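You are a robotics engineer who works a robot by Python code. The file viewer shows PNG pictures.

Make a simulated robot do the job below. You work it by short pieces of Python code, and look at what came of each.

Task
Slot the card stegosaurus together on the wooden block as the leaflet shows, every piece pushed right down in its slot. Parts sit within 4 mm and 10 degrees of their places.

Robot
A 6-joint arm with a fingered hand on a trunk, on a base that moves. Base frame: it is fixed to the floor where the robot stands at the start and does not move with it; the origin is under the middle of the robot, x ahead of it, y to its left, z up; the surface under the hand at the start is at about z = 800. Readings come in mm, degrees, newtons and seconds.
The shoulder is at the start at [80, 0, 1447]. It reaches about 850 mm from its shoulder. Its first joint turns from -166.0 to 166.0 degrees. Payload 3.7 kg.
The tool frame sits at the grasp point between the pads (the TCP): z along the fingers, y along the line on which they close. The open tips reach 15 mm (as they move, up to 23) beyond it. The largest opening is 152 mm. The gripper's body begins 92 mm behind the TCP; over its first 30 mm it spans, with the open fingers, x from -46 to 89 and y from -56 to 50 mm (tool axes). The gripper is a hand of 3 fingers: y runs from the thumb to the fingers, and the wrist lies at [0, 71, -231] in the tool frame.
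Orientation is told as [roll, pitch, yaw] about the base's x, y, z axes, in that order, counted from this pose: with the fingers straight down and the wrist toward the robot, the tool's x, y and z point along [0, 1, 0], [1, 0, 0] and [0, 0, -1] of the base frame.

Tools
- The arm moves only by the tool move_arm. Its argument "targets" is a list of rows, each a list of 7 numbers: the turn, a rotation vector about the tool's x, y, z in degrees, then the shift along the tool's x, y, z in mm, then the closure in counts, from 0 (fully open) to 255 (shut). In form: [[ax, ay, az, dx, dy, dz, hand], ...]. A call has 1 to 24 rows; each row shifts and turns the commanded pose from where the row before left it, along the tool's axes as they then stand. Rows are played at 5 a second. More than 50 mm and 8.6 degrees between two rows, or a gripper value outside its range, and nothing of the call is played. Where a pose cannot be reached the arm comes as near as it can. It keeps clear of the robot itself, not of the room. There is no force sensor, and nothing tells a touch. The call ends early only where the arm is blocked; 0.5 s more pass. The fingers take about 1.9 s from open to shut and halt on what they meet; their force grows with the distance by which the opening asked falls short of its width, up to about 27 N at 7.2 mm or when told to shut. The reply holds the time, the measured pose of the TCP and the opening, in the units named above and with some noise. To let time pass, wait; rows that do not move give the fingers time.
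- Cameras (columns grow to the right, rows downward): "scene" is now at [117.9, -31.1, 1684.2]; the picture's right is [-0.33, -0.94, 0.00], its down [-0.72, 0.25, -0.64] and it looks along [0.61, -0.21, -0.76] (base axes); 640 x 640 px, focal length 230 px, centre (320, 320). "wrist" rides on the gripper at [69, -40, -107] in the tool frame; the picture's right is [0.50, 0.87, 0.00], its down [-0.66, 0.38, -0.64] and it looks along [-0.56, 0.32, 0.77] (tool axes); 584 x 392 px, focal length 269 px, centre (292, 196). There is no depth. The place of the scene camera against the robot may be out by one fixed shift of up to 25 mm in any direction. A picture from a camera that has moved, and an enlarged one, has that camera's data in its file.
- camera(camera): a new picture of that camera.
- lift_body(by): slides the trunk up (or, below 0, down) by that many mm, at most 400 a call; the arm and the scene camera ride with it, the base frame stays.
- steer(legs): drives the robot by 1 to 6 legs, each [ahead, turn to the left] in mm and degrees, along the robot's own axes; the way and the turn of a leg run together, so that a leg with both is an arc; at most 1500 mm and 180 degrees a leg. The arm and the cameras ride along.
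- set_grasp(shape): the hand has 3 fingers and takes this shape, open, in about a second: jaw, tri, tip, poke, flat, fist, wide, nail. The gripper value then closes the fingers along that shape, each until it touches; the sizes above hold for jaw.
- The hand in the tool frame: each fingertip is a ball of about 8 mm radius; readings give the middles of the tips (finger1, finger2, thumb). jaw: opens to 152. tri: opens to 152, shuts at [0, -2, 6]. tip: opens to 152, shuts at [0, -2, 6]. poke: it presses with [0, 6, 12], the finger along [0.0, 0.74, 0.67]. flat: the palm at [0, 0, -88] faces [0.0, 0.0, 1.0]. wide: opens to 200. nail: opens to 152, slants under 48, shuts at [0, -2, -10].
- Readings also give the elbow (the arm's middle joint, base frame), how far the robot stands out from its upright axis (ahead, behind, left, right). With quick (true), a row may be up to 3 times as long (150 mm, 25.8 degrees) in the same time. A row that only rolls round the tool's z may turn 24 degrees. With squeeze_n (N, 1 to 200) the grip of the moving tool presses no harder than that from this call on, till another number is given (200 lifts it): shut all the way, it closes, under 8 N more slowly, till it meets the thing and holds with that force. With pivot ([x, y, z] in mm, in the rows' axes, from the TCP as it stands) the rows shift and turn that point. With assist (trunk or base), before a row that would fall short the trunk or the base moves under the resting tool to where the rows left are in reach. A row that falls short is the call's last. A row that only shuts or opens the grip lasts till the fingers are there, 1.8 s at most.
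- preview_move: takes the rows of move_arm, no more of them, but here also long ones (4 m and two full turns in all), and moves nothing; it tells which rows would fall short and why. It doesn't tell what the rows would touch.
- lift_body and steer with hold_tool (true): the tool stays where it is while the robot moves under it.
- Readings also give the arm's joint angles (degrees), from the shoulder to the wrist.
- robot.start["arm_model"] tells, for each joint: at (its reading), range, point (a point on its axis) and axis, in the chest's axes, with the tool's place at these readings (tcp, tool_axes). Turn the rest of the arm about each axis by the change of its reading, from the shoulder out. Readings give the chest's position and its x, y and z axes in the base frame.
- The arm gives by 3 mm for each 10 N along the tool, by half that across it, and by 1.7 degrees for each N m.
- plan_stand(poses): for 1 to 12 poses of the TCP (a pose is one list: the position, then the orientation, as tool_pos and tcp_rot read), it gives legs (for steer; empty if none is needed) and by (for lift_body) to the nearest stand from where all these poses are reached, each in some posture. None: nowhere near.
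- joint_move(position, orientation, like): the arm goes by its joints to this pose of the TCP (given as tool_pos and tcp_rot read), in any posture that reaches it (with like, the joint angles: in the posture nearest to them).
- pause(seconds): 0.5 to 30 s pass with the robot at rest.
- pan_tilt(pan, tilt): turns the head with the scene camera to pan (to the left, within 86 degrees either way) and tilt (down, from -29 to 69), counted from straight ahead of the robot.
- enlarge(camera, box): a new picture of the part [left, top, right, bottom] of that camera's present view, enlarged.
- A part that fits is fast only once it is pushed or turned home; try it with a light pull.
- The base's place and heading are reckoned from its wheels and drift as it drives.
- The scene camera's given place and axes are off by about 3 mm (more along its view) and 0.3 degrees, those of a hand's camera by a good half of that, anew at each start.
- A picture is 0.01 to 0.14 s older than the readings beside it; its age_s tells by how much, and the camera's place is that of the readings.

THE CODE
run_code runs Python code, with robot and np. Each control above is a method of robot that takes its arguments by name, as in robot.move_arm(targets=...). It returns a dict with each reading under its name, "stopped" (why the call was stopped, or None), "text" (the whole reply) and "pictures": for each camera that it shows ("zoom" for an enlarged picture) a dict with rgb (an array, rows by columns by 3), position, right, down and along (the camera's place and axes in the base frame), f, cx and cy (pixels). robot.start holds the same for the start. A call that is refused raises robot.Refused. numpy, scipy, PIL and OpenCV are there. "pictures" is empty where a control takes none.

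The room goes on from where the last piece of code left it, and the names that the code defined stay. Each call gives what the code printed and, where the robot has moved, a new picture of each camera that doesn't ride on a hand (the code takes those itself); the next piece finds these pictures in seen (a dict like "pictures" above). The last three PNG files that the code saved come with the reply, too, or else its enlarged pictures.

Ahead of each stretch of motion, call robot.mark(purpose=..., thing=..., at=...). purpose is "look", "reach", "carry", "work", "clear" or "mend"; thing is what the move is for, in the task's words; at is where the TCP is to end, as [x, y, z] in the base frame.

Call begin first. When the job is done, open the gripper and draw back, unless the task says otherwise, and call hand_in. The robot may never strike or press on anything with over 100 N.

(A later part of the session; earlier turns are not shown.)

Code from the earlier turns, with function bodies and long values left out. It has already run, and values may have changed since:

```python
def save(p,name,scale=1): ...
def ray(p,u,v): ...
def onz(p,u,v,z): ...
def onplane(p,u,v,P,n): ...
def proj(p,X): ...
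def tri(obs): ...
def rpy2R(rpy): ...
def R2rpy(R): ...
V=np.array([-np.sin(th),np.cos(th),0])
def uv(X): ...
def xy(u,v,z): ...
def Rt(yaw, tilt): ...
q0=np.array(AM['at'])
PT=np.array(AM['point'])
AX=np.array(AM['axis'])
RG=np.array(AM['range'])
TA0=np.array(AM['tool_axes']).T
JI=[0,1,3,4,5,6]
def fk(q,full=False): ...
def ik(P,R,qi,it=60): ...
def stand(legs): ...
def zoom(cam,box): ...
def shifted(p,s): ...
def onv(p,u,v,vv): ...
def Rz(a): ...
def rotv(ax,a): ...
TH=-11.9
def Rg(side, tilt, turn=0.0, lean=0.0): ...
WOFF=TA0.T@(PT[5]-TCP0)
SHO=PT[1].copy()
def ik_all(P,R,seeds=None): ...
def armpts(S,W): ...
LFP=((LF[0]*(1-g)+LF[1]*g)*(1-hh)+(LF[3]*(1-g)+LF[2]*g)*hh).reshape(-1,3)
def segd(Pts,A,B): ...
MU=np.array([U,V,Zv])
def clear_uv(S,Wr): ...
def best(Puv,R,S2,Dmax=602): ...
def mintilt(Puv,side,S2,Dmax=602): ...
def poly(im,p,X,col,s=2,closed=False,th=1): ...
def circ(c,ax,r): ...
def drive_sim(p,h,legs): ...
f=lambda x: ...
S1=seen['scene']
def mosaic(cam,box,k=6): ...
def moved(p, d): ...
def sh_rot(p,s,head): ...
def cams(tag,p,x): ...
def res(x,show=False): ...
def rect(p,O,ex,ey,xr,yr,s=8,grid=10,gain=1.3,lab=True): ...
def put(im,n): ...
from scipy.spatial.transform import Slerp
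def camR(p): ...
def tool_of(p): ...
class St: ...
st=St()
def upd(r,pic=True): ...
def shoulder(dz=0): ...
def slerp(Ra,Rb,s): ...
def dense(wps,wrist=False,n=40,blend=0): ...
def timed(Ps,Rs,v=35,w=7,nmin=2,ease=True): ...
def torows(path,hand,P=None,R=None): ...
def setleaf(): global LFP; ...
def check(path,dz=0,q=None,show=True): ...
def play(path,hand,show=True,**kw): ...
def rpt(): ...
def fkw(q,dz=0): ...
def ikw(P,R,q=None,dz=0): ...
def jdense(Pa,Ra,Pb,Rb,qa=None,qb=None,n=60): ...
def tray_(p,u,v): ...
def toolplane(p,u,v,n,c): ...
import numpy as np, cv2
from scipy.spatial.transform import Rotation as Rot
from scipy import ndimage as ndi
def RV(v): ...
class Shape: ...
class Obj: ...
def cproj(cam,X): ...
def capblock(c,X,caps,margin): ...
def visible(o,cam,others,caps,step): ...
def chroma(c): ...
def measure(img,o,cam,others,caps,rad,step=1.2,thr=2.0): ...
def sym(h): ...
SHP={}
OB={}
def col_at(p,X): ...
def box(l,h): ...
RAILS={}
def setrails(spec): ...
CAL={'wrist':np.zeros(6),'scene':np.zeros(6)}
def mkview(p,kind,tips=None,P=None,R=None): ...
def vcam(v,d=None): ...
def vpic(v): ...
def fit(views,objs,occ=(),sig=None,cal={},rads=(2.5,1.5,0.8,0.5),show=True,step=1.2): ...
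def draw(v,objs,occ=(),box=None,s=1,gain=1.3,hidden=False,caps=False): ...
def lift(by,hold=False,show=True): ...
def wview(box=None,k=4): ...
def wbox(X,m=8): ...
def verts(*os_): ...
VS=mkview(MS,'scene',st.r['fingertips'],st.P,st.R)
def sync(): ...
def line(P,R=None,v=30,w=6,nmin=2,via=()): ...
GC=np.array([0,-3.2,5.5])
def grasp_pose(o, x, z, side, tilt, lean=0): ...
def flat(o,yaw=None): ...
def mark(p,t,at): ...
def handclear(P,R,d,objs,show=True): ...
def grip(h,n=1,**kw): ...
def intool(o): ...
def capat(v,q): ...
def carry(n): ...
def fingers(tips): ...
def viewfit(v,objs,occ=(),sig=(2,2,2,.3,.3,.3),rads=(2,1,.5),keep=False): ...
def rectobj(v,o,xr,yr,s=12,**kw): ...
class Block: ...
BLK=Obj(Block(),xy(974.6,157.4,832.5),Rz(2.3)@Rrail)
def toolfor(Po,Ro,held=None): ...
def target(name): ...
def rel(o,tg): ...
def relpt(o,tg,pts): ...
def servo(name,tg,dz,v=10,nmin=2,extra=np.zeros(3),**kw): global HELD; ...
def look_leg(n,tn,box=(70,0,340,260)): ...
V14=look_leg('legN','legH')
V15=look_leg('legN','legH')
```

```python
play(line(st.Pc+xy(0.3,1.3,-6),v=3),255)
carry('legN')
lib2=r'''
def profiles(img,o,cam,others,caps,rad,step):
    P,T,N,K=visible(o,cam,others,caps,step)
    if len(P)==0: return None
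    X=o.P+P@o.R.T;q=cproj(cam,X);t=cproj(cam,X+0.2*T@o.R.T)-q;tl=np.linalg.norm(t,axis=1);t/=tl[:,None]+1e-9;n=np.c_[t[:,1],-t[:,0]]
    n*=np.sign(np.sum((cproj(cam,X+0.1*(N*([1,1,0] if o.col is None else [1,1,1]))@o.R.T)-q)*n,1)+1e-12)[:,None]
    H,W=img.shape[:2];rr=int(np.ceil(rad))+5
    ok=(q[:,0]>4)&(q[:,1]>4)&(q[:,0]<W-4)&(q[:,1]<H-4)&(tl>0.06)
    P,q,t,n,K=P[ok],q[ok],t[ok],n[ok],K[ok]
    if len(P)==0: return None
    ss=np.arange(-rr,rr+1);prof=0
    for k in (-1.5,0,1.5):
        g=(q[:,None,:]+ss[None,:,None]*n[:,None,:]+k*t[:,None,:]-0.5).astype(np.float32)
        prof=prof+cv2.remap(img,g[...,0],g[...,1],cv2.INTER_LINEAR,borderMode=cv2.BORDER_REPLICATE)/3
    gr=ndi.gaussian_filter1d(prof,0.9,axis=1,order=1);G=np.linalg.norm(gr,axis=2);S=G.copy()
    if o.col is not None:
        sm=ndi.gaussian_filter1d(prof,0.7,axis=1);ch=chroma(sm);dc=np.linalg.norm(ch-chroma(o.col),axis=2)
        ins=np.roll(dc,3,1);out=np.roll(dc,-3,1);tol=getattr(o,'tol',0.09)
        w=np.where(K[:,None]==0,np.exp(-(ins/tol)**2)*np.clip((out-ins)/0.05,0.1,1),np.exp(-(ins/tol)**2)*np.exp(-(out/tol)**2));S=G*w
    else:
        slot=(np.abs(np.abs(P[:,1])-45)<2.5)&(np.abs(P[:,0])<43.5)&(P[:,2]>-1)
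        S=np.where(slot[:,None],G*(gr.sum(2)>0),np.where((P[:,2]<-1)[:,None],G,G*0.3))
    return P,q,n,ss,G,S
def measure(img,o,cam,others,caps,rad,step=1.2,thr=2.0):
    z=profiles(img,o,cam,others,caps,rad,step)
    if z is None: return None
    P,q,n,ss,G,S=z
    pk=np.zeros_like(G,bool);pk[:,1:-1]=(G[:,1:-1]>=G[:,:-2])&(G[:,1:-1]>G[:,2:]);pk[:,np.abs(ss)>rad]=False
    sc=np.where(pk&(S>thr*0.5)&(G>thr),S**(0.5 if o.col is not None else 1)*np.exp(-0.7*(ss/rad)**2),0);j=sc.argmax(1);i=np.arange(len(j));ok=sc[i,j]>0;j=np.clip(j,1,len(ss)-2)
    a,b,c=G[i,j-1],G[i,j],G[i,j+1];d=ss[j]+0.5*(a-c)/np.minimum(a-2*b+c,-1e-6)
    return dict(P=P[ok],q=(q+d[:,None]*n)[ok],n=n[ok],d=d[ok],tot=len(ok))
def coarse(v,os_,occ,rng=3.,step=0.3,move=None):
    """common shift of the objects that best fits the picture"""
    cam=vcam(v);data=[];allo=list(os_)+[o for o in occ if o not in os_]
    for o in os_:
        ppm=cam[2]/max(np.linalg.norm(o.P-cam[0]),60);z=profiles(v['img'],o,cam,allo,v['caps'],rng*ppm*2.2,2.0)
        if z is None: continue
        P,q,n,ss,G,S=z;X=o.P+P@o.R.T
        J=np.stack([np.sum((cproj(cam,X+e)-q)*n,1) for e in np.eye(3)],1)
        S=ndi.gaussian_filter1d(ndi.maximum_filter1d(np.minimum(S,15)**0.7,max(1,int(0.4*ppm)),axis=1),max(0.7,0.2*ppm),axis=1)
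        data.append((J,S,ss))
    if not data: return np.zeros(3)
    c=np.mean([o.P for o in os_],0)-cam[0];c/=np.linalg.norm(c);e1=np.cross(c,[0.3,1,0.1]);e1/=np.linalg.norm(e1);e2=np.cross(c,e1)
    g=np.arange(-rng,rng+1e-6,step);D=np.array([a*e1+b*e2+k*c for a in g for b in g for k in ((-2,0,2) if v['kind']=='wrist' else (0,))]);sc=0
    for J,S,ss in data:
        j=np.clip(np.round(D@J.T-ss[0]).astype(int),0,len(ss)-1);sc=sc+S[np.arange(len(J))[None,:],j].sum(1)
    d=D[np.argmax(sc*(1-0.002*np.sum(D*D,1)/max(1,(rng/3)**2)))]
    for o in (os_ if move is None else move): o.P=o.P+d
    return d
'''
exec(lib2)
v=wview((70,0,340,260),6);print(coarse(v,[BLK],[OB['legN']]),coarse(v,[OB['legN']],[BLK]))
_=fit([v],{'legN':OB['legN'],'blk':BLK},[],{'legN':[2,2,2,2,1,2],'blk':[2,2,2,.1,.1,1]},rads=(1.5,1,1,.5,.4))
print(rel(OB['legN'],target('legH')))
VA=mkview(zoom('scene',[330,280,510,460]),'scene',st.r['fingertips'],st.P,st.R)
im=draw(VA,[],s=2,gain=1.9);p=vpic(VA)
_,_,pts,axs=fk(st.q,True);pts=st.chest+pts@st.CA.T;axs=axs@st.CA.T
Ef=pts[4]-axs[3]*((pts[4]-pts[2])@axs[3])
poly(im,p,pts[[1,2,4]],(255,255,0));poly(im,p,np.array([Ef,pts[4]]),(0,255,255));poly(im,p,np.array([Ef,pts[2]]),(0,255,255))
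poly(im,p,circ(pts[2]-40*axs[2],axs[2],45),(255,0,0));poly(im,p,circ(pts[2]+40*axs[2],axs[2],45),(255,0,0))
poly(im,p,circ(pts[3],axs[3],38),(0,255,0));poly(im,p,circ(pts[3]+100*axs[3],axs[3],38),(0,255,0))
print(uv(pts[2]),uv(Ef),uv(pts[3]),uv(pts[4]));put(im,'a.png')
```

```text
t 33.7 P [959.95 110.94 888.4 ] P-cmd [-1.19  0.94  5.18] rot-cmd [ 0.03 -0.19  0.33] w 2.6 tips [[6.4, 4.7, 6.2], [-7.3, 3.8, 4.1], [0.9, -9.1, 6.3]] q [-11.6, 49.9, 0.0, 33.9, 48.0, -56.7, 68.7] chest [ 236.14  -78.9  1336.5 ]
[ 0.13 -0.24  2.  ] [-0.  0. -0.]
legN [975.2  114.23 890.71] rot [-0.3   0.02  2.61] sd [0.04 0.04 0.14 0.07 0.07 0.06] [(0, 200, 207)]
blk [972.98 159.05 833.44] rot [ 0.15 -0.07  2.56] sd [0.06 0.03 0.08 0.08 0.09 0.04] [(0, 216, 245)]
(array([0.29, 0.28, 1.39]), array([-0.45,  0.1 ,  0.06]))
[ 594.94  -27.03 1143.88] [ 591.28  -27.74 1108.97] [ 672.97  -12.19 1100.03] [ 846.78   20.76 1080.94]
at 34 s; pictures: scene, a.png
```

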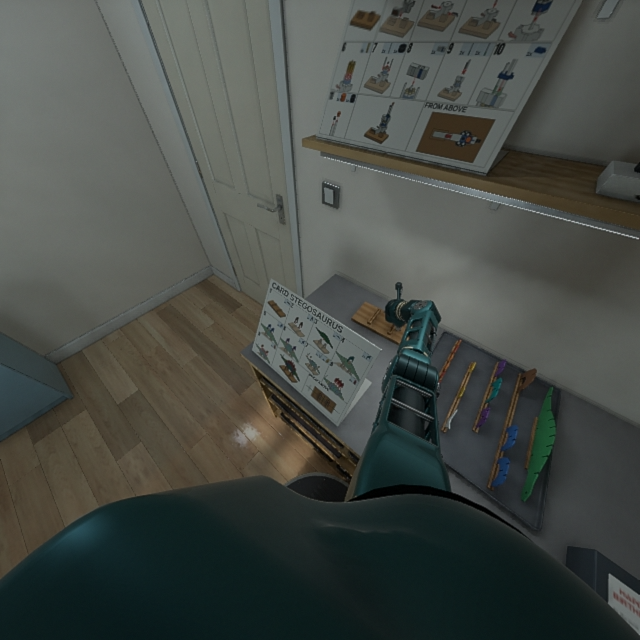

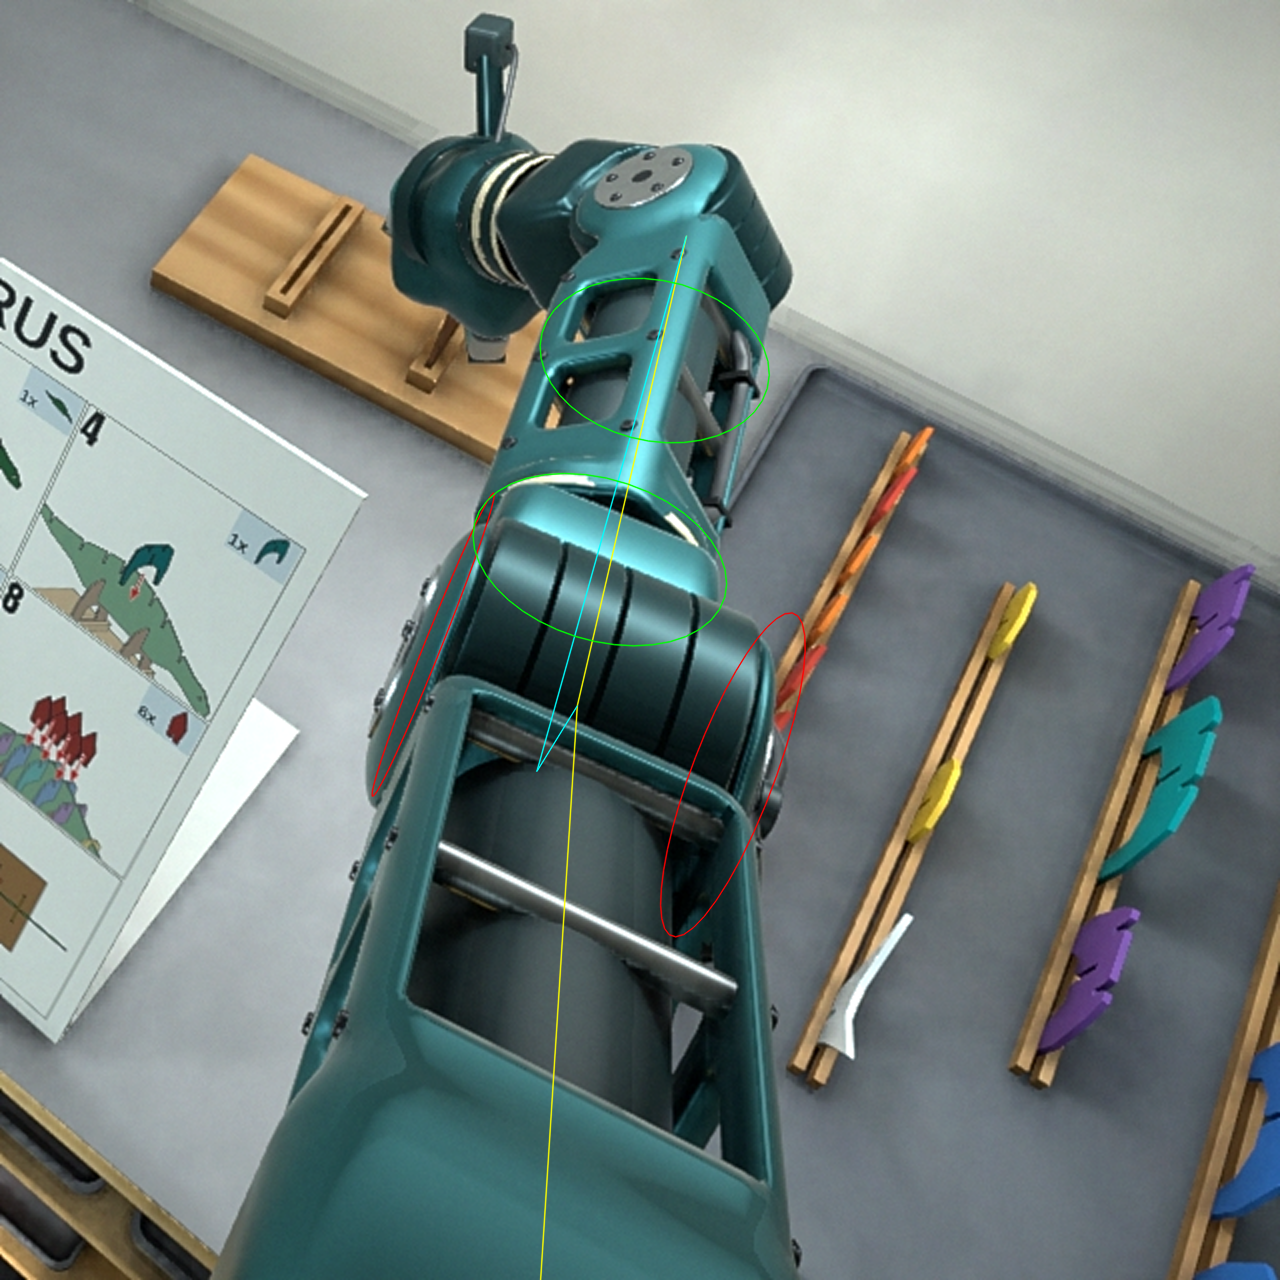

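```python
AXn=np.array([a/np.linalg.norm(a) if np.linalg.norm(a)>0 else a for a in AX])
def rod(k,a):
    K=np.array([[0,-k[2],k[1]],[k[2],0,-k[0]],[-k[1],k[0],0]]);return np.eye(3)+np.sin(a)*K+(1-np.cos(a))*K@K
def ang(k,p,q):
    p=p-k*(k@p);q=q-k*(k@q);return np.arctan2(k@np.cross(p,q),p@q)
E0=PT[3]-SHO;W0_=PT[5]-SHO;F0=PT[5]-PT[3];LA,LB=np.linalg.norm(E0),np.linalg.norm(F0);B0=ang(AXn[3],E0,F0)
def aik(P,R):
    """chest frame; gives solutions (q, points S,Eu,E,Ef,W) regardless of limits"""
    d=P+R@WOFF-SHO;D=np.linalg.norm(d);c=(D*D-LA*LA-LB*LB)/(2*LA*LB)
    if c>1: return [],None,D
    a4=np.arccos(c)-B0;R4=rod(AXn[3],a4);w=E0+R4@F0
    a1=ang(AXn[0],W0_,d);R1=rod(AXn[0],a1);a2=ang(AXn[1],w,R1.T@d);R12=R1@rod(AXn[1],a2);Ra=R12@R4
    M=Ra.T@R@TA0.T;k5,k6,k7=AXn[4],AXn[5],AXn[6];t=M@k7
    b0=ang(k6,k5,k7);g_=np.arccos(np.clip(k5@t,-1,1));out=[]
    for sgn in (np.sign(b0),-np.sign(b0)):
        a6=sgn*g_-b0;R6=rod(k6,a6);a5=ang(k5,R6@k7,t);R5=rod(k5,a5);Mr=(R5@R6).T@M;a7=ang(k7,k6,Mr@k6)
        q=q0+np.degrees([a1,a2,0,a4,a5,a6,a7]);q[[4,6]]=(q[[4,6]]+180)%360-180;out.append(q)
    E=SHO+R12@E0;Wp=SHO+d;f=Ra@k5;Ef=Wp-f*((Wp-E)@f);Eu=E+R12@EU0
    return out,np.array([SHO,Eu,E,Ef,Wp]),D
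_u=rod(AXn[3],-np.radians(q0[3]))@AXn[4];EU0=_u*(E0@_u)-E0;print(EU0,np.linalg.norm(EU0))
print(aik(st.CA.T@(st.P-st.chest),st.CA.T@st.R),st.q)
LF=np.array([[528.,64,799],[545,483,799],[693,476,1061],[680.4,61,1061]]);setleaf()
def inlim(q,m=1.): return bool(np.all((q[JI]>=RG[JI,0]+m)&(q[JI]<=RG[JI,1]-m)))
def leafclear(pts,P,R):
    S,Eu,E,Ef,Wr=pts;hb=P+R@[0,0,-146]
    return min(segd(LFP,S,Eu)-50,segd(LFP,Eu,Ef+1e-3)-45,segd(LFP,Ef,Wr)-41,segd(LFP,Wr,hb)-45,segd(LFP,hb,P+R@[0,0,-50])-58,segd(LFP,hb,P+R@[69,-40,-107])-28)
def evalpose(Puv,Ruv,ub,vb,zc):
    C=np.array([ub,vb,zc]);qs,pts,D=aik(Puv-C,Ruv)
    if not qs: return None
    return qs,leafclear(pts+C,Puv,Ruv),D
def bestz(Puv,Ruv,ub,vb,Dm=604.):
    Wr=Puv+Ruv@WOFF;Dh=np.hypot(Wr[0]-ub-80,Wr[1]-vb)
    if Dh>Dm: return None
    return min(Wr[2]+np.sqrt(Dm**2-Dh**2),1478)
BC=np.array([973,158.7]);BY=2.55
def bpt(x,y,z): return np.r_[BC+(Rz(BY)@[x,y,0])[:2],z]
def tcp_for(c,side,t,turn): R=MU@Rg(side,t,turn);return np.array(c)-R@GC,R
jobs=dict(legF=((1018,-337,881),bpt(-12,45,905)),teal=((907,-263,860),bpt(-19,0,941)),blueF_H=((786,-335,852),bpt(-19,-30,937)),blueN_T=((682,-335,852),bpt(-19,30,937)),purF_H=((1016,-264,843),bpt(-19,-60,927)),purN_T=((802,-263,843),bpt(-19,60,927)),yelF_H=((986,-189,829),bpt(0,-104,926)),yelN_T=((868,-189,829),bpt(0,100,931)),spike=((747,-188,826),bpt(0,160,925)))
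for n,(pk,pl) in jobs.items():
    s=n+': '
    for vb in (-40,0,40,80,120,160):
        s+='| v%d '%vb
        for side in (1,-1):
            b=None
            for t in range(10,56,2):
                if n!='legF' and bestz(*tcp_for(pk,side,t,0),238,vb,603) is None: continue
                if n=='legF' and (t<32 or side<0): continue
                P,R=tcp_for(pl,side,t,BY);z=bestz(P,R,238,vb)
                if z is None: continue
                e=evalpose(P,R,238,vb,z)
                if inlim(e[0][0]) and (b is None or e[1]>b[1]): b=(t,e[1])
            s+=('AB'[side<0]+'%d:%d '%b) if b else ''
    print(s)
```

```text
[-22.36   6.01 -26.4 ] 35.11395052970183
([array([-11.82,  48.81,   0.  ,  36.04,  47.43, -57.35,  69.7 ]), array([ -11.82,   48.81,    0.  ,   36.04, -132.57,   57.33, -110.31])], array([[  79.9 ,    0.1 ,    0.1 ],
       [ 331.34,   52.69, -224.74],
       [ 353.97,   57.44, -198.32],
       [ 350.89,   56.78, -233.24],
       [ 605.93,  110.13, -256.74]]), np.float64(595.6320818868332)) [-11.6  49.9   0.   33.9  48.  -56.7  68.7]
legF: | v-40 A38:-7 | v0 A34:9 | v40 A32:22 | v80 A32:31 | v120 A32:37 | v160 A32:41 
teal: | v-40 A32:50 B24:82 | v0 A30:63 B24:86 | v40 A26:72 B32:80 | v80 A24:80 B42:53 | v120 A24:85 | v160 A26:87 
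blueF_H: | v-40 A30:55 B24:86 | v0 A28:66 B24:86 | v40 A26:74 B24:85 | v80 A24:80 B30:80 | v120 A24:83 B50:26 | v160 A22:86 
blueN_T: | v-40 A34:35 B26:74 | v0 A32:50 B24:79 | v40 A28:62 B24:83 | v80 A26:71 B24:85 | v120 A24:78 B24:85 | v160 A22:83 B44:45 
purF_H: | v-40 A30:53 B48:43 | v0 A34:55 | v40 A38:50 | v80 A44:34 | v120 A52:8 | v160 
purN_T: | v-40 A38:12 B28:59 | v0 A34:30 B26:66 | v40 A30:44 B24:71 | v80 A28:55 B24:74 | v120 A26:63 B24:76 | v160 A24:70 B38:53 
yelF_H: | v-40 A30:50 B28:96 | v0 A28:57 B34:86 | v40 A28:62 B40:71 | v80 A28:65 B48:50 | v120 A30:65 | v160 A34:60 
yelN_T: | v-40 A48:-24 B34:42 | v0 A42:2 B30:53 | v40 A38:22 B30:61 | v80 A34:38 B28:66 | v120 A30:49 B26:70 | v160 A28:59 B32:68 
spike: | v-40 B38:17 | v0 A54:-36 B34:32 | v40 A44:-13 B32:43 | v80 A38:9 B30:52 | v120 A34:26 B28:59 | v160 A32:39 B26:64
at 34 s; pictures: none, as the robot has not moved
```

```python
def ranges(ts):
    o=[];
    for t in ts:
        if o and t-o[-1][1]<=3: o[-1][1]=t
        else: o.append([t,t])
    return o
def scan(pl,ub,vb,lean=0,Dm=604,minclear=15):
    ok=[];cl=[]
    for t in range(-45,52,3):
        R=MU@Rg(1,t,90+BY,lean);P=np.array(pl)-R@GC;z=bestz(P,R,ub,vb,Dm)
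        if z is None: continue
        zw=(P+R@WOFF)[2];good=None
        for zc in np.linspace(z,zw,3):
            e=evalpose(P,R,ub,vb,zc)
            if inlim(e[0][0]) and e[1]>minclear: good=e[1];break
        if good: ok.append(t)
    return ranges(ok)
for ub in (236,243):
  for vb in (0,40,80,120,160):
    print('ub',ub,'vb',vb,'body',scan(bpt(0,-10,945),ub,vb),scan(bpt(0,10,945),ub,vb),'pick tilt',[t for t in range(0,60,2) if bestz(*tcp_for((853,-406,876),1,t,0),ub,vb,603) is not None][:1])
    for x in (16,-16):
        print('    row',x,[(y,scan(bpt(x,y,z),ub,vb)) for y,z in ((-60,950),(-30,960),(0,964),(30,960),(60,950))])
    print('    pick',[(u,[t for t in range(-20,60,2) if bestz(*tcp_for((u,-116,832),1,t,0),ub,vb,603) is not None][:1]) for u in (843,886,928,971,1015,1058)])
```

```text
ub 236 vb 0 body [[0, 12], [39, 51]] [[3, 18], [45, 51]] pick tilt [10]
    row 16 [(-60, []), (-30, []), (0, []), (30, []), (60, [])]
    row -16 [(-60, [[-27, 0], [24, 51]]), (-30, [[-21, 9], [33, 51]]), (0, [[-12, 24], [33, 51]]), (30, [[-6, 18], [51, 51]]), (60, [[3, 24]])]
    pick [(843, [-18]), (886, [-6]), (928, [4]), (971, [14]), (1015, [26]), (1058, [38])]
ub 236 vb 40 body [[-12, 0]] [[-9, 6]] pick tilt [16]
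    row 16 [(-60, []), (-30, []), (0, []), (30, []), (60, [])]
    row -16 [(-60, [[-36, -9], [24, 48]]), (-30, [[-33, -3], [30, 51]]), (0, [[-24, 3], [42, 51]]), (30, [[-18, 18]]), (60, [[-9, 15]])]
    pick [(843, [-16]), (886, [-6]), (928, [4]), (971, [16]), (1015, [26]), (1058, [38])]
ub 236 vb 80 body [[-21, -12]] [[-21, -6]] pick tilt [26]
    row 16 [(-60, []), (-30, []), (0, []), (30, []), (60, [])]
    row -16 [(-60, [[-42, -18], [12, 42]]), (-30, [[-39, -12], [21, 48]]), (0, [[-36, -6], [27, 51]]), (30, [[-30, 3], [36, 51]]), (60, [[-21, 9], [45, 48]])]
    pick [(843, [-14]), (886, [-4]), (928, [6]), (971, [16]), (1015, [28]), (1058, [40])]
ub 236 vb 120 body [] [[-27, -18]] pick tilt [36]
    row 16 [(-60, []), (-30, []), (0, []), (30, []), (60, [])]
    row -16 [(-60, [[-45, -27], [3, 39]]), (-30, [[-45, -21], [12, 42]]), (0, [[-42, -12], [18, 48]]), (30, [[-39, -6], [24, 48]]), (60, [[-30, 0], [30, 48]])]
    pick [(843, [-12]), (886, [-2]), (928, [8]), (971, [20]), (1015, [32]), (1058, [44])]
ub 236 vb 160 body [[9, 27]] [[15, 30]] pick tilt [54]
    row 16 [(-60, []), (-30, []), (0, []), (30, []), (60, [])]
    row -16 [(-60, [[-45, -36], [-3, 27]]), (-30, [[-45, -27], [3, 36]]), (0, [[-45, -21], [9, 42]]), (30, [[-45, -15], [15, 45]]), (60, [[-39, -9], [21, 45]])]
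    pick [(843, [-10]), (886, [2]), (928, [12]), (971, [22]), (1015, [34]), (1058, [48])]
ub 243 vb 0 body [[-9, 12], [42, 51]] [[-3, 15], [45, 51]] pick tilt [8]
    row 16 [(-60, []), (-30, [[6, 6]]), (0, [[12, 27], [42, 51]]), (30, [[21, 27]]), (60, [])]
    row -16 [(-60, [[-33, 0], [24, 51]]), (-30, [[-27, 12], [33, 51]]), (0, [[-18, 21], [36, 51]]), (30, [[-12, 18], [51, 51]]), (60, [[-3, 24]])]
    pick [(843, [-20]), (886, [-8]), (928, [2]), (971, [12]), (1015, [24]), (1058, [36])]
ub 243 vb 40 body [[-18, 0]] [[-15, 6]] pick tilt [14]
    row 16 [(-60, []), (-30, []), (0, [[0, 3]]), (30, [[9, 18]]), (60, [[15, 24]])]
    row -16 [(-60, [[-39, -9], [21, 51]]), (-30, [[-36, -3], [27, 51]]), (0, [[-30, 3], [33, 51]]), (30, [[-21, 15], [42, 51]]), (60, [[-15, 15], [51, 51]])]
    pick [(843, [-18]), (886, [-8]), (928, [2]), (971, [14]), (1015, [24]), (1058, [36])]
ub 243 vb 80 body [[-30, -9]] [[-24, -3]] pick tilt [24]
    row 16 [(-60, []), (-30, []), (0, []), (30, [[-3, -3]]), (60, [[3, 12]])]
    row -16 [(-60, [[-45, -15], [12, 48]]), (-30, [[-42, -9], [18, 51]]), (0, [[-39, -3], [24, 51]]), (30, [[-33, 3], [30, 51]]), (60, [[-24, 9], [39, 51]])]
    pick [(843, [-16]), (886, [-6]), (928, [4]), (971, [16]), (1015, [26]), (1058, [38])]
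ub 243 vb 120 body [[-36, -18], [18, 36]] [[-33, -12], [24, 39]] pick tilt [34]
    row 16 [(-60, []), (-30, []), (0, []), (30, []), (60, [[-9, -6]])]
    row -16 [(-60, [[-45, -24], [3, 42]]), (-30, [[-45, -18], [9, 48]]), (0, [[-45, -12], [15, 51]]), (30, [[-42, -6], [21, 51]]), (60, [[-33, 0], [27, 48]])]
    pick [(843, [-14]), (886, [-4]), (928, [6]), (971, [18]), (1015, [30]), (1058, [42])]
ub 243 vb 160 body [[-42, -30], [9, 30]] [[-39, -24], [12, 33]] pick tilt [52]
    row 16 [(-60, [[-3, 6]]), (-30, [[9, 12]]), (0, []), (30, []), (60, [])]
    row -16 [(-60, [[-45, -30], [-3, 33]]), (-30, [[-45, -24], [3, 39]]), (0, [[-45, -18], [6, 45]]), (30, [[-45, -12], [12, 48]]), (60, [[-42, -6], [18, 48]])]
    pick [(843, [-10]), (886, [0]), (928, [10]), (971, [20]), (1015, [32]), (1058, [46])]
at 34 s; pictures: none, as the robot has not moved
```

```python
def scan(pl,ub,vb,lean=0,Dm=604,minclear=15):
    ok=[]
    for t in range(-30,52,3):
        R=MU@Rg(1,t,90+BY,lean);P=np.array(pl)-R@GC;z=bestz(P,R,ub,vb,Dm)
        if z is None: continue
        zw=(P+R@WOFF)[2]
        for zc in np.linspace(z,2*zw-z,5):
            e=evalpose(P,R,ub,vb,zc)
            if e and inlim(e[0][0]) and e[0][0][6]<0 and e[1]>minclear: ok.append(t);break
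    return ranges(ok)
R=MU@Rg(1,0,90+BY,4);print(R@WOFF)
ub=241
for vb in (-60,-30,0):
    print('vb',vb,'body',scan(bpt(0,0,945),ub,vb),'pick',[t for t in range(0,60,2) if bestz(*tcp_for((853,-406,876),1,t,0),ub,vb,603) is not None][:1])
    for x,ln in ((16,0),(16,3),(16,6),(-16,0)):
        print('    row',x,ln,[(y,scan(bpt(x,y,z),ub,vb,ln)) for y,z in ((-60,952),(-30,968),(0,972),(30,968),(60,952))])
    print('    pick',[(u,[t for t in range(-20,60,2) if bestz(*tcp_for((u,-116,832),1,t,0),ub,vb,603) is not None][:1]) for u in (886,928,971,1015,1058)])
```

```text
[-86.45  -3.8  225.1 ]
vb -60 body [[12, 51]] pick [0]
    row 16 0 [(-60, [[27, 39]]), (-30, [[36, 51]]), (0, [[45, 51]]), (30, []), (60, [])]
    row 16 3 [(-60, [[3, 51]]), (-30, [[9, 51]]), (0, [[18, 51]]), (30, [[27, 51]]), (60, [[39, 51]])]
    row 16 6 [(-60, [[-9, 51]]), (-30, [[-3, 51]]), (0, [[6, 51]]), (30, [[15, 51]]), (60, [[21, 45], [51, 51]])]
    row -16 0 [(-60, [[-15, 51]]), (-30, [[-6, 51]]), (0, [[0, 51]]), (30, [[6, 51]]), (60, [[15, 39], [48, 51]])]
    pick [(886, [-8]), (928, [2]), (971, [12]), (1015, [24]), (1058, [36])]
vb -30 body [[6, 21], [33, 51]] pick [4]
    row 16 0 [(-60, []), (-30, [[21, 48]]), (0, [[30, 51]]), (30, [[39, 51]]), (60, [])]
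    row 16 3 [(-60, [[-6, 9], [18, 51]]), (-30, [[0, 51]]), (0, [[9, 51]]), (30, [[15, 33], [42, 51]]), (60, [[24, 42]])]
    row 16 6 [(-60, [[-18, 51]]), (-30, [[-9, 51]]), (0, [[-3, 51]]), (30, [[6, 30], [45, 51]]), (60, [[12, 36]])]
    row -16 0 [(-60, [[-24, 12], [21, 51]]), (-30, [[-15, 51]]), (0, [[-9, 51]]), (30, [[0, 27], [42, 51]]), (60, [[6, 30]])]
    pick [(886, [-8]), (928, [2]), (971, [12]), (1015, [24]), (1058, [36])]
vb 0 body [[-3, 12], [39, 51]] pick [8]
    row 16 0 [(-60, []), (-30, []), (0, [[18, 24], [42, 51]]), (30, [[24, 30]]), (60, [])]
    row 16 3 [(-60, [[-15, -3], [27, 51]]), (-30, [[-9, 9], [33, 51]]), (0, [[0, 51]]), (30, [[6, 24]]), (60, [[15, 33]])]
    row 16 6 [(-60, [[-27, 0], [27, 51]]), (-30, [[-18, 18], [36, 51]]), (0, [[-12, 21], [39, 51]]), (30, [[-3, 21]]), (60, [[3, 30]])]
    row -16 0 [(-60, [[-30, 0], [24, 51]]), (-30, [[-24, 12], [33, 51]]), (0, [[-18, 51]]), (30, [[-9, 21], [51, 51]]), (60, [[-3, 24]])]
    pick [(886, [-8]), (928, [2]), (971, [12]), (1015, [24]), (1058, [36])]
at 34 s; pictures: none, as the robot has not moved
```

```python
c_old=np.array([-0.51,7.4,-16.26,0.07,0.63,0.15]);c_new=CAL['scene'].copy();CAL['scene']=c_old
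pa=vpic(mkview(S1,'scene'));pb=vpic(VS);pb.update(f=230.5,cx=320,cy=320)
for n,a,b in [('shelfR',(514,181),(576,74)),('corner',(419,281),(434,245)),('deskBL',(119,361),(76,327)),('led',(357,216),(371,101))]:
    X,e=tri([(pa,*a),(pb,*b)]);print(n,uv(X),e)
print('upstand',uv(onz(vpic(VS),900/1.4,303/1.4,798)),uv(onz(vpic(VS),20/1.4,502/1.4,798)))
CAL['scene']=c_new
WALL=1112.
def check(path,dz=0,q=None,show=True,held=None,n=6):
    q=st.q.copy() if q is None else q.copy();C=st.chest+[0,0,dz];rep=[]
    for P,R in path:
        qs,pts,D=aik(st.CA.T@(P-C),st.CA.T@R)
        if not qs: rep.append(np.r_[uv(P),D,99,0,0,0,q[JI]]);continue
        q=min(qs,key=lambda x:np.abs(x-q).sum());pts=(C+pts@st.CA.T)@MU.T
        viol=max(0,(RG[JI,0]-q[JI]).max(),(q[JI]-RG[JI,1]).max())
        Pu,Ru=MU@P,MU@R;cl=leafclear(pts,Pu,Ru)
        ext=np.array([[0,0,15],[0,-50,-36],[45,25,-36],[-45,25,-36],[69,-40,-107],[0,0,-130],WOFF]);er=np.array([25,14,14,14,24,55,50]);X=Pu+ext@Ru.T
        if held is not None:
            Y=Pu+(held[0]+np.c_[held[2].p[:,0],np.zeros(len(held[2].p)),held[2].p[:,1]]@held[1].T)@Ru.T
            cl=min(cl,min(np.linalg.norm(LFP-y,axis=1).min() for y in Y[::3]));X=np.vstack([X,Y]);er=np.r_[er,np.zeros(len(Y))]
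        wall=min((WALL-X[:,0]-er).min(),(np.hypot(np.maximum(895-X[:,0],0),np.maximum(1385-X[:,2],0))-er).min())
        low=min(pts[1,2],pts[3,2])-50
        rep.append(np.r_[Pu,D,viol,cl,wall,low,q[JI]])
    rep=np.array(rep)
    if show:
        print('   u v z  D viol leaf wall elbowz | joints')
        for x in rep[::max(1,len(rep)//n)].tolist()+[rep[-1]]: print('  ',np.round(x).astype(int).tolist())
    print('  rows %d maxD %.1f viol %.1f leaf %.0f wall %.0f elbowz %.0f jump %.0f'%(len(path),rep[:,3].max(),rep[:,4].max(),rep[:,5].min(),rep[:,6].min(),rep[:,7].min(),np.abs(np.diff(rep[:,8:],axis=0)).max() if len(rep)>1 else 0))
    return rep,q
def ikw(P,R,q=None,dz=0):
    q=st.q if q is None else q;qs,_,D=aik(st.CA.T@(P-st.chest-[0,0,dz]),st.CA.T@R)
    assert qs,'out of reach %.1f'%D
    return qs[0],0
def join(*parts):
    Ps=[];Rs=[]
    for p,r in parts: Ps+=list(p);Rs+=list(r)
    return np.array(Ps),Rs
def smooth(Ps,Rs,mm=12):
    # round the corners of a dense path, ends kept
    s=np.r_[0,np.cumsum(np.linalg.norm(np.diff(Ps,axis=0),axis=1)+np.array([np.degrees(Rot.from_matrix(a.T@b).magnitude()) for a,b in zip(Rs[:-1],Rs[1:])])*2+1e-6)]
    t=np.linspace(0,s[-1],max(20,int(s[-1]/3)));P=np.stack([np.interp(t,s,Ps[:,k]) for k in range(3)],1);R=Slerp(s,Rot.from_matrix(np.array(Rs)))(t).as_matrix()
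    k=max(1,int(mm/(t[1]-t[0])));Po=P.copy();Ro=R.copy()
    for i in range(len(t)):
        w=min(k,i,len(t)-1-i);Po[i]=P[i-w:i+w+1].mean(0);u_,_,v_=np.linalg.svd(R[i-w:i+w+1].mean(0));Ro[i]=u_@v_
    return Po,list(Ro)
Pg,Rgp=grasp_pose(flat(OB['legF'],-0.35),-12,8,1,34);print(uv(Pg),handclear(Pg,Rgp,25,{k:v for k,v in OB.items() if k!='legN'}))
Pup=st.P+[0,0,55];Pe=Pg+[0,0,180]
Rm=rotv(-V,45)@rpy2R([0,0,TH-10]);Pm=xy(835,-140,1215)-Rm@WOFF
Ps,Rs=smooth(*join(dense([(st.P,st.R),(Pup,st.R)]),jdense(Pup,st.R,Pm,Rm),jdense(Pm,Rm,Pe,Rgp)),20)
path=timed(Ps,Rs,v=40,w=8);rep,q=check(path,n=14)
```

```text
shelfR [ 887.2  -964.12 1398.4 ] [0.2680872169278709, 0.26808721692773435]
corner [ 1109.62 -1007.48   800.87] [1.001572256791697, 1.0015722567916632]
deskBL [1121.53  512.98  798.08] [0.590298693626756, 0.5902986936268546]
led [ 903.73 -423.81 1367.36] [0.5705960366807423, 0.570596036680656]
upstand [1115.41  -37.72  798.  ] [1119.42  336.77  798.  ]
[1015.35 -333.71  885.81] {'legF': (6.2, 0)}
   u v z  D viol leaf wall elbowz | joints
   [960, 111, 901, 590, 0, 37, 117, 1049, -12, 48, 41, 46, -60, 73]
   [960, 111, 929, 579, 0, 41, 117, 1045, -12, 47, 49, 43, -65, 78]
   [966, 92, 948, 572, 0, 52, 112, 1045, -11, 47, 53, 40, -70, 76]
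   [973, 70, 954, 569, 0, 61, 105, 1045, -9, 47, 54, 37, -74, 69]
   [978, 48, 961, 567, 0, 70, 99, 1045, -8, 47, 56, 34, -78, 63]
   [982, 26, 968, 564, 0, 79, 95, 1045, -6, 47, 58, 31, -81, 56]
   [984, 4, 974, 560, 0, 89, 92, 1046, -5, 47, 59, 28, -85, 50]
   [985, -18, 981, 557, 0, 99, 91, 1046, -3, 47, 61, 25, -90, 43]
   [983, -40, 986, 553, 0, 109, 93, 1046, -1, 47, 63, 22, -94, 35]
   [978, -63, 992, 549, 0, 119, 97, 1046, 0, 47, 64, 18, -98, 27]
   [971, -86, 996, 545, 0, 130, 105, 1047, 2, 47, 66, 15, -103, 19]
   [960, -109, 1000, 540, 0, 141, 116, 1047, 4, 47, 68, 11, -108, 11]
   [956, -132, 1005, 539, 0, 150, 121, 1051, 6, 47, 69, 6, -110, 1]
   [975, -150, 1014, 549, 0, 156, 101, 1061, 7, 50, 64, 2, -105, -7]
   [991, -167, 1022, 558, 0, 163, 84, 1072, 8, 52, 60, -1, -101, -15]
   [1004, -183, 1030, 565, 0, 170, 72, 1082, 9, 54, 57, -5, -96, -22]
   [1013, -198, 1036, 572, 0, 178, 62, 1093, 10, 56, 53, -8, -92, -30]
   [1020, -213, 1041, 578, 0, 185, 55, 1103, 11, 58, 49, -12, -88, -37]
   [1025, -228, 1046, 583, 0, 192, 50, 1113, 12, 60, 46, -15, -84, -44]
   [1028, -243, 1049, 588, 0, 200, 47, 1122, 12, 62, 43, -18, -80, -50]
   [1029, -257, 1052, 592, 0, 207, 47, 1132, 13, 64, 39, -21, -76, -56]
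   [1029, -272, 1055, 595, 0, 215, 47, 1142, 14, 65, 36, -24, -72, -63]
   [1027, -287, 1058, 598, 0, 223, 50, 1151, 15, 67, 33, -27, -69, -69]
   [1024, -302, 1060, 601, 0, 232, 53, 1160, 15, 69, 30, -29, -65, -75]
   [1020, -318, 1063, 603, 0, 240, 58, 1170, 16, 70, 27, -32, -62, -80]
   [1017, -328, 1065, 604, 0, 246, 61, 1176, 17, 71, 25, -34, -59, -84]
   [1015, -334, 1066, 604, 0, 249, 63, 1179, 17, 72, 24, -35, -58, -86]
   [1015, -334, 1066, 604, 0, 249, 63, 1179, 17, 72, 24, -35, -58, -86]
  rows 27 maxD 604.5 viol 0.0 leaf 37 wall 47 elbowz 1045 jump 9
at 34 s; pictures: none, as the robot has not moved
```

```python
import inspect
src=inspect.getsource(check) if False else None
def release(up,h=200,unload=None,v=18,dirn=(0,0,1)):
    P0=st.Pc+[0,0,(st.P-st.Pc)[2]-1 if unload is None else unload];R=st.Rc
    pre=[(P0,R)] if np.linalg.norm(P0-st.Pc)>0.5 else []
    go=timed(*dense([(P0,R),(P0+np.array(dirn,float)*up,R)]),v=v) if up else []
    return play(pre+[(P0,R)]+go,[255]*len(pre)+[h]*(1+len(go)))
mark('clear','first leg piece',st.P+[0,0,50])
release(48)
v=wview((70,0,340,260),5);print(coarse(v,[BLK,OB['legN']],[]))
_=fit([v],{'legN':OB['legN'],'blk':BLK},[],{'legN':[2,2,2,2,1,2],'blk':[2,2,2,.1,.1,1]},rads=(3,2,1.5,1,.5,.4))
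print(rel(OB['legN'],target('legH')));put(draw(v,[OB['legN'],BLK],gain=1.1,s=0.7),'a.png')
```

```text
t 36.5 P [958.27 111.56 935.83] P-cmd [-2.87  1.56  0.43] rot-cmd [-0.17  0.25  0.43] w 33.9 tips [[21.9, 11.6, 6.2], [-21.2, 12.3, 6.3], [0.2, -25.2, 6.3]] q [-11.7, 47.4, 0.0, 49.9, 42.6, -66.4, 79.7] chest [ 235.04  -78.01 1337.1 ]
[-1.12 -0.03 -2.07]
legN [973.84 112.97 888.79] rot [ 0.01 -0.12  2.82] sd [0.1  0.08 0.36 0.08 0.14 0.1 ] [(0, 132, 247)]
blk [971.99 158.63 832.59] rot [ 0.21 -0.08  2.55] sd [0.06 0.03 0.09 0.07 0.09 0.03] [(0, 253, 295)]
(array([-0.1 , -0.49,  0.36]), array([-0.2 , -0.04,  0.27]))
at 37 s; pictures: scene, a.png
```

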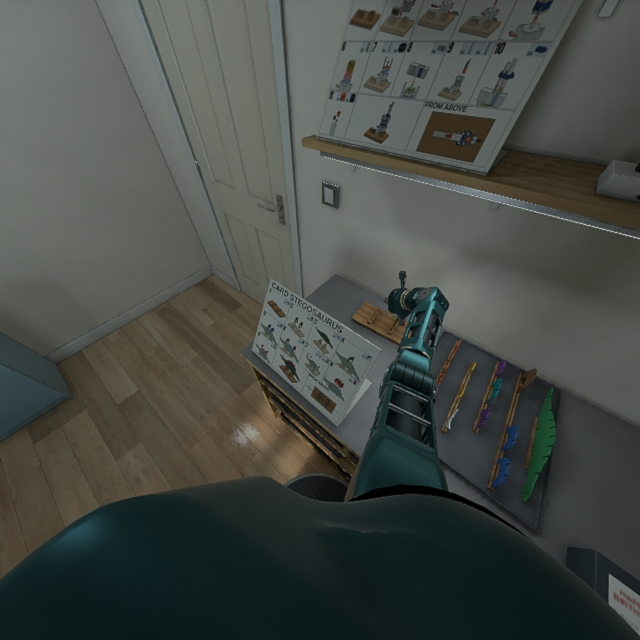

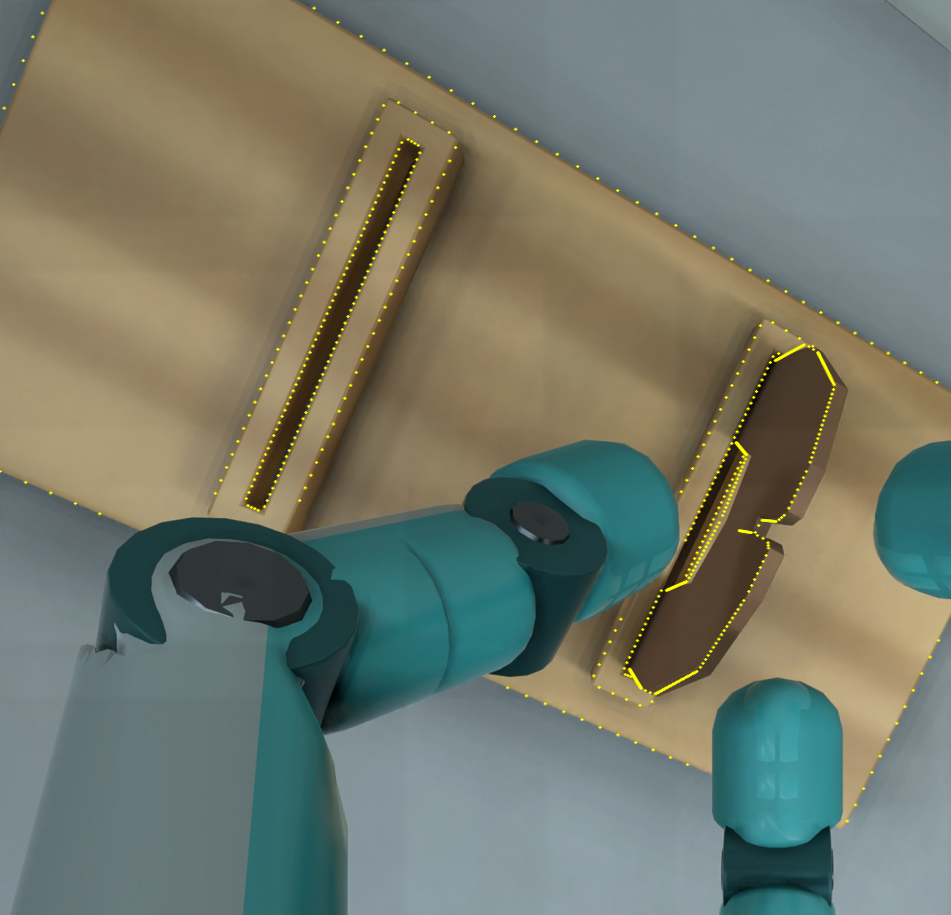

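```python
def score(v,o,occ,rad=0.35):
    cam=vcam(v);ppm=cam[2]/max(np.linalg.norm(o.P-cam[0]),60);z=profiles(v['img'],o,cam,[b for b in occ if b is not o],v['caps'],max(rad*ppm,1.5),1.2)
    if z is None: return 0
    P,q,n,ss,G,S=z;return float((np.minimum(S[:,np.abs(ss)<=max(rad*ppm,1)].max(1),20)**0.7).mean())
def leanfit(vs,n,occ,piv=-64,leans=(-4,-3,-2,-1,0,1,2,3,4),sig=(1,1,1,1,.5,1),dz=(0,)):
    o=OB[n];P0,R0_=o.P.copy(),o.R.copy();res=[]
    for a in leans:
      for z in dz:
        o.R=R0_@RV([a,0,0]);o.P=P0+R0_@[0,0,piv+z]-o.R@[0,0,piv]
        fit(vs,{n:o},occ,{'*':list(sig)},rads=(1,.6,.4),show=False);res.append((sum(score(v,o,occ) for v in vs),o.P.copy(),o.R.copy(),a,z))
    res.sort(key=lambda x:-x[0]);o.P,o.R=res[0][1:3];return [(round(x[0],2),x[3],x[4]) for x in res[:4]]
OB['legN'].P,OB['legN'].R=target('legH');OB['legN'].P=OB['legN'].P+[0,0,1.5]
print(leanfit([v],'legN',[BLK]));print(rel(OB['legN'],target('legH')));put(draw(v,[OB['legN']],gain=1.2,box=(800,440,1300,1060),s=1.3),'a.png')
```

```text
[(3.67, 4, 0), (3.66, 3, 0), (3.66, 2, 0), (3.66, 1, 0)]
(array([ 0.22, -2.39,  1.58]), array([2.07, 0.37, 0.06]))
at 37 s; pictures: a.png
```

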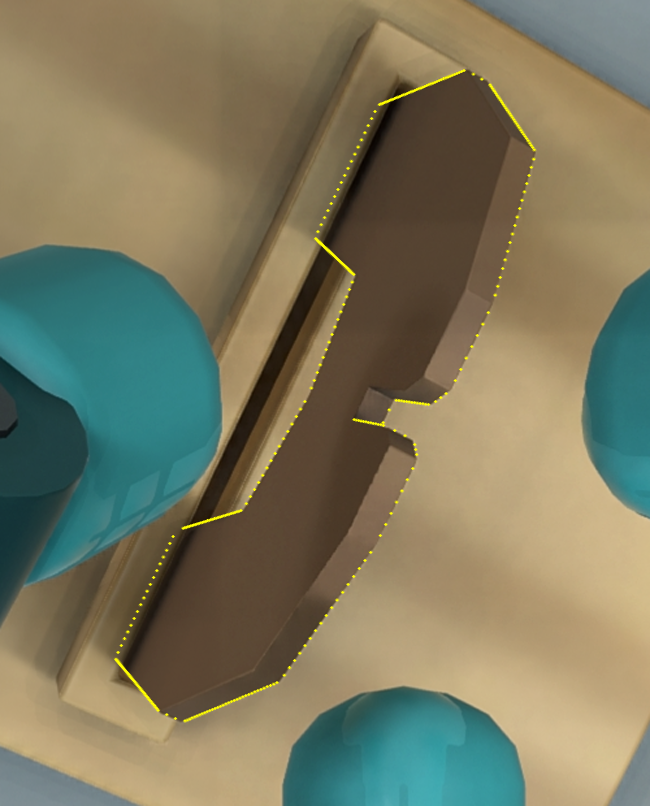

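```python
OB['legN'].shape=SHP['legP']=Shape(SHP['leg'].p,ymin=-55)
def target(name):
    if name=='legH': return BLK.P+BLK.R@[0,-45,-12.4+70],BLK.R
    if name=='legT': return BLK.P+BLK.R@[0,45,-12.4+70],BLK.R
sync()
Pe=Pg+[0,0,195];Pup=st.P+[0,0,14]
Rm=rotv(-V,52)@rpy2R([0,0,TH-5]);Pm=xy(858,-130,1195)-Rm@WOFF
Ps,Rs=smooth(*join(dense([(st.P,st.R),(Pup,st.R)]),jdense(Pup,st.R,Pm,Rm),jdense(Pm,Rm,Pe,Rgp)),30)
path=timed(Ps,Rs,v=42,w=8.2);rep,q=check(path,n=8)
def go(path,hand,show=True,**kw):
    hs=np.broadcast_to(hand,(len(path),))
    pv=robot.preview_move(targets=torows(path[:24],hs[:24]))['text']
    if not pv.startswith('every'): print('NOT PLAYED',pv);return None
    return play(path,hs,show,**kw)
if len(path)<=24 and rep[:,6].min()>30:
    mark('reach','second leg piece',Pg);go(path,np.linspace(200,180,len(path)))
    save(st.w,'a.png',1.6)
```

```text
u v z  D viol leaf wall elbowz | joints
   [960, 108, 947, 574, 0, 46, 117, 1047, -12, 47, 52, 42, -68, 81]
   [986, 48, 964, 571, 0, 69, 91, 1051, -8, 48, 54, 33, -75, 63]
   [1005, -15, 981, 568, 0, 95, 71, 1055, -4, 49, 55, 24, -82, 42]
   [1008, -74, 994, 566, 0, 122, 67, 1060, 1, 50, 56, 13, -90, 19]
   [1004, -133, 1004, 567, 0, 148, 71, 1069, 5, 52, 56, 2, -94, -5]
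   [1032, -180, 1033, 581, 0, 172, 43, 1099, 8, 57, 47, -8, -85, -28]
   [1040, -227, 1053, 592, 0, 197, 35, 1129, 11, 63, 40, -17, -76, -49]
   [1033, -277, 1067, 599, 0, 224, 43, 1158, 14, 68, 32, -26, -68, -69]
   [1018, -327, 1079, 604, 0, 249, 61, 1183, 17, 72, 26, -33, -60, -85]
   [1015, -334, 1081, 604, 0, 252, 63, 1186, 17, 73, 25, -34, -60, -87]
  rows 26 maxD 604.1 viol 0.0 leaf 46 wall 35 elbowz 1047 jump 8
at 37 s; pictures: none, as the robot has not moved
```

```python
Pg,Rgp=grasp_pose(flat(OB['legF'],-0.35),-12,8,1,35);Pe=Pg+[0,0,190]
Rm=rotv(-V,47)@rpy2R([0,0,TH-5]);Pm=xy(866,-130,1200)-Rm@WOFF
Ps,Rs=smooth(*join(dense([(st.P,st.R),(Pup,st.R)]),jdense(Pup,st.R,Pm,Rm),jdense(Pm,Rm,Pe,Rgp)),30)
path=timed(Ps,Rs,v=45,w=8.5,ease=False);rep,q=check(path,n=6)
if len(path)<=24 and rep[:,6].min()>25:
    mark('reach','second leg piece',Pg);go(path,np.linspace(200,180,len(path)))
    save(st.w,'a.png',1.6)
```

```text
u v z  D viol leaf wall elbowz | joints
   [967, 92, 953, 573, 0, 53, 111, 1049, -11, 48, 53, 39, -71, 76]
   [992, 24, 968, 572, 0, 80, 84, 1056, -7, 49, 53, 30, -79, 55]
   [1003, -40, 983, 571, 0, 108, 72, 1063, -2, 51, 53, 19, -87, 33]
   [995, -103, 990, 570, 0, 137, 81, 1072, 3, 52, 54, 8, -97, 8]
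   [1013, -158, 1014, 578, 0, 162, 62, 1092, 7, 56, 49, -3, -92, -18]
   [1032, -207, 1040, 588, 0, 187, 43, 1117, 10, 61, 43, -13, -82, -40]
   [1033, -257, 1057, 595, 0, 211, 43, 1141, 13, 65, 37, -22, -72, -61]
   [1021, -314, 1071, 600, 0, 236, 57, 1164, 16, 69, 31, -31, -63, -81]
   [1015, -334, 1076, 602, 0, 245, 63, 1172, 17, 71, 29, -34, -60, -88]
  rows 23 maxD 601.7 viol 0.0 leaf 53 wall 42 elbowz 1049 jump 9
t 41.5 P [1014.71 -333.3  1074.99] P-cmd [-0.56  0.41 -0.77] rot-cmd [ 0.39 -0.06 -0.01] w 43.0 tips [[27.0, 14.8, 6.0], [-26.2, 15.0, 6.2], [0.5, -30.5, 5.7]] q [17.2, 70.2, 0.0, 29.7, -33.2, -60.3, -88.2] chest [ 234.83  -78.46 1337.  ]
at 42 s; pictures: scene, a.png
```

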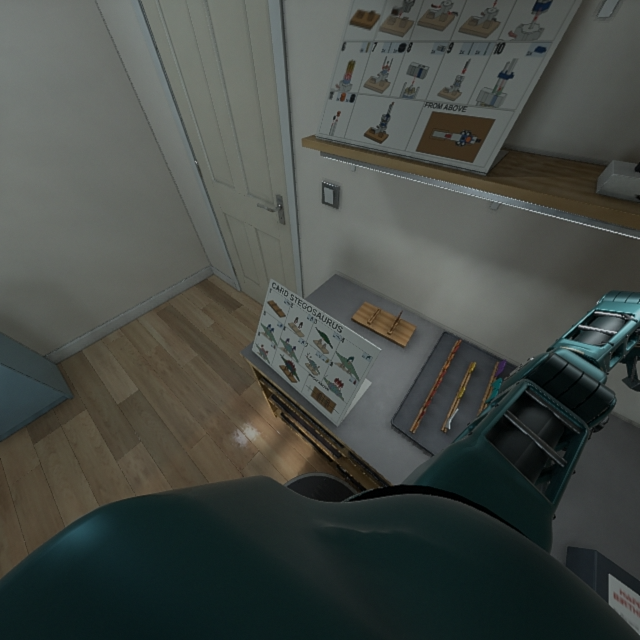

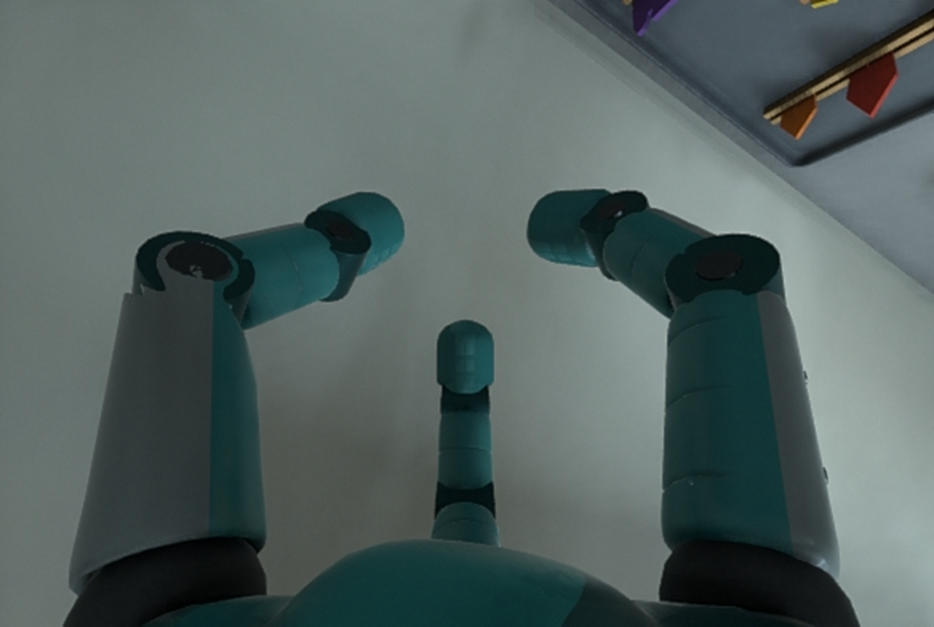

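```python
lift(-158)
tray=lambda *ex:[o for k,o in OB.items() if k not in ex]+list(RAILS.values())
o=OB['legF'];v=wview(wbox(verts(o),14),4);print(coarse(v,[o],tray(),4))
_=fit([v],{'legF':o},tray(),{'*':[2,2,2,1,.3,.5]},rads=(1.5,1,.5,.4))
Pg,Rgp=grasp_pose(flat(o,-0.35),-12,8,1,35);print('to go',uv(Pg-st.P))
put(draw(v,[o],tray(),gain=1.5),'a.png')
```

```text
t 44.0 P [1013.88 -333.94  916.92] P-cmd [-1.39 -0.23 -0.83] rot-cmd [ 0.43 -0.3  -0.22] w 43.9 tips [[27.0, 14.8, 6.0], [-26.2, 14.9, 6.0], [0.5, -30.5, 5.7]] q [17.2, 70.1, 0.0, 29.7, -33.3, -60.2, -87.9] chest [ 234.18  -78.8  1180.8 ]
[ 1.02  3.82 -1.87]
legF [1031.09 -333.05  872.28] rot [ 0.33 -0.04 -0.36] sd [0.45 0.12 0.25 0.06 0.23 0.07] [(0, 210, 230)]
to go [  2.08   4.18 -32.14]
at 44 s; pictures: scene, a.png
```

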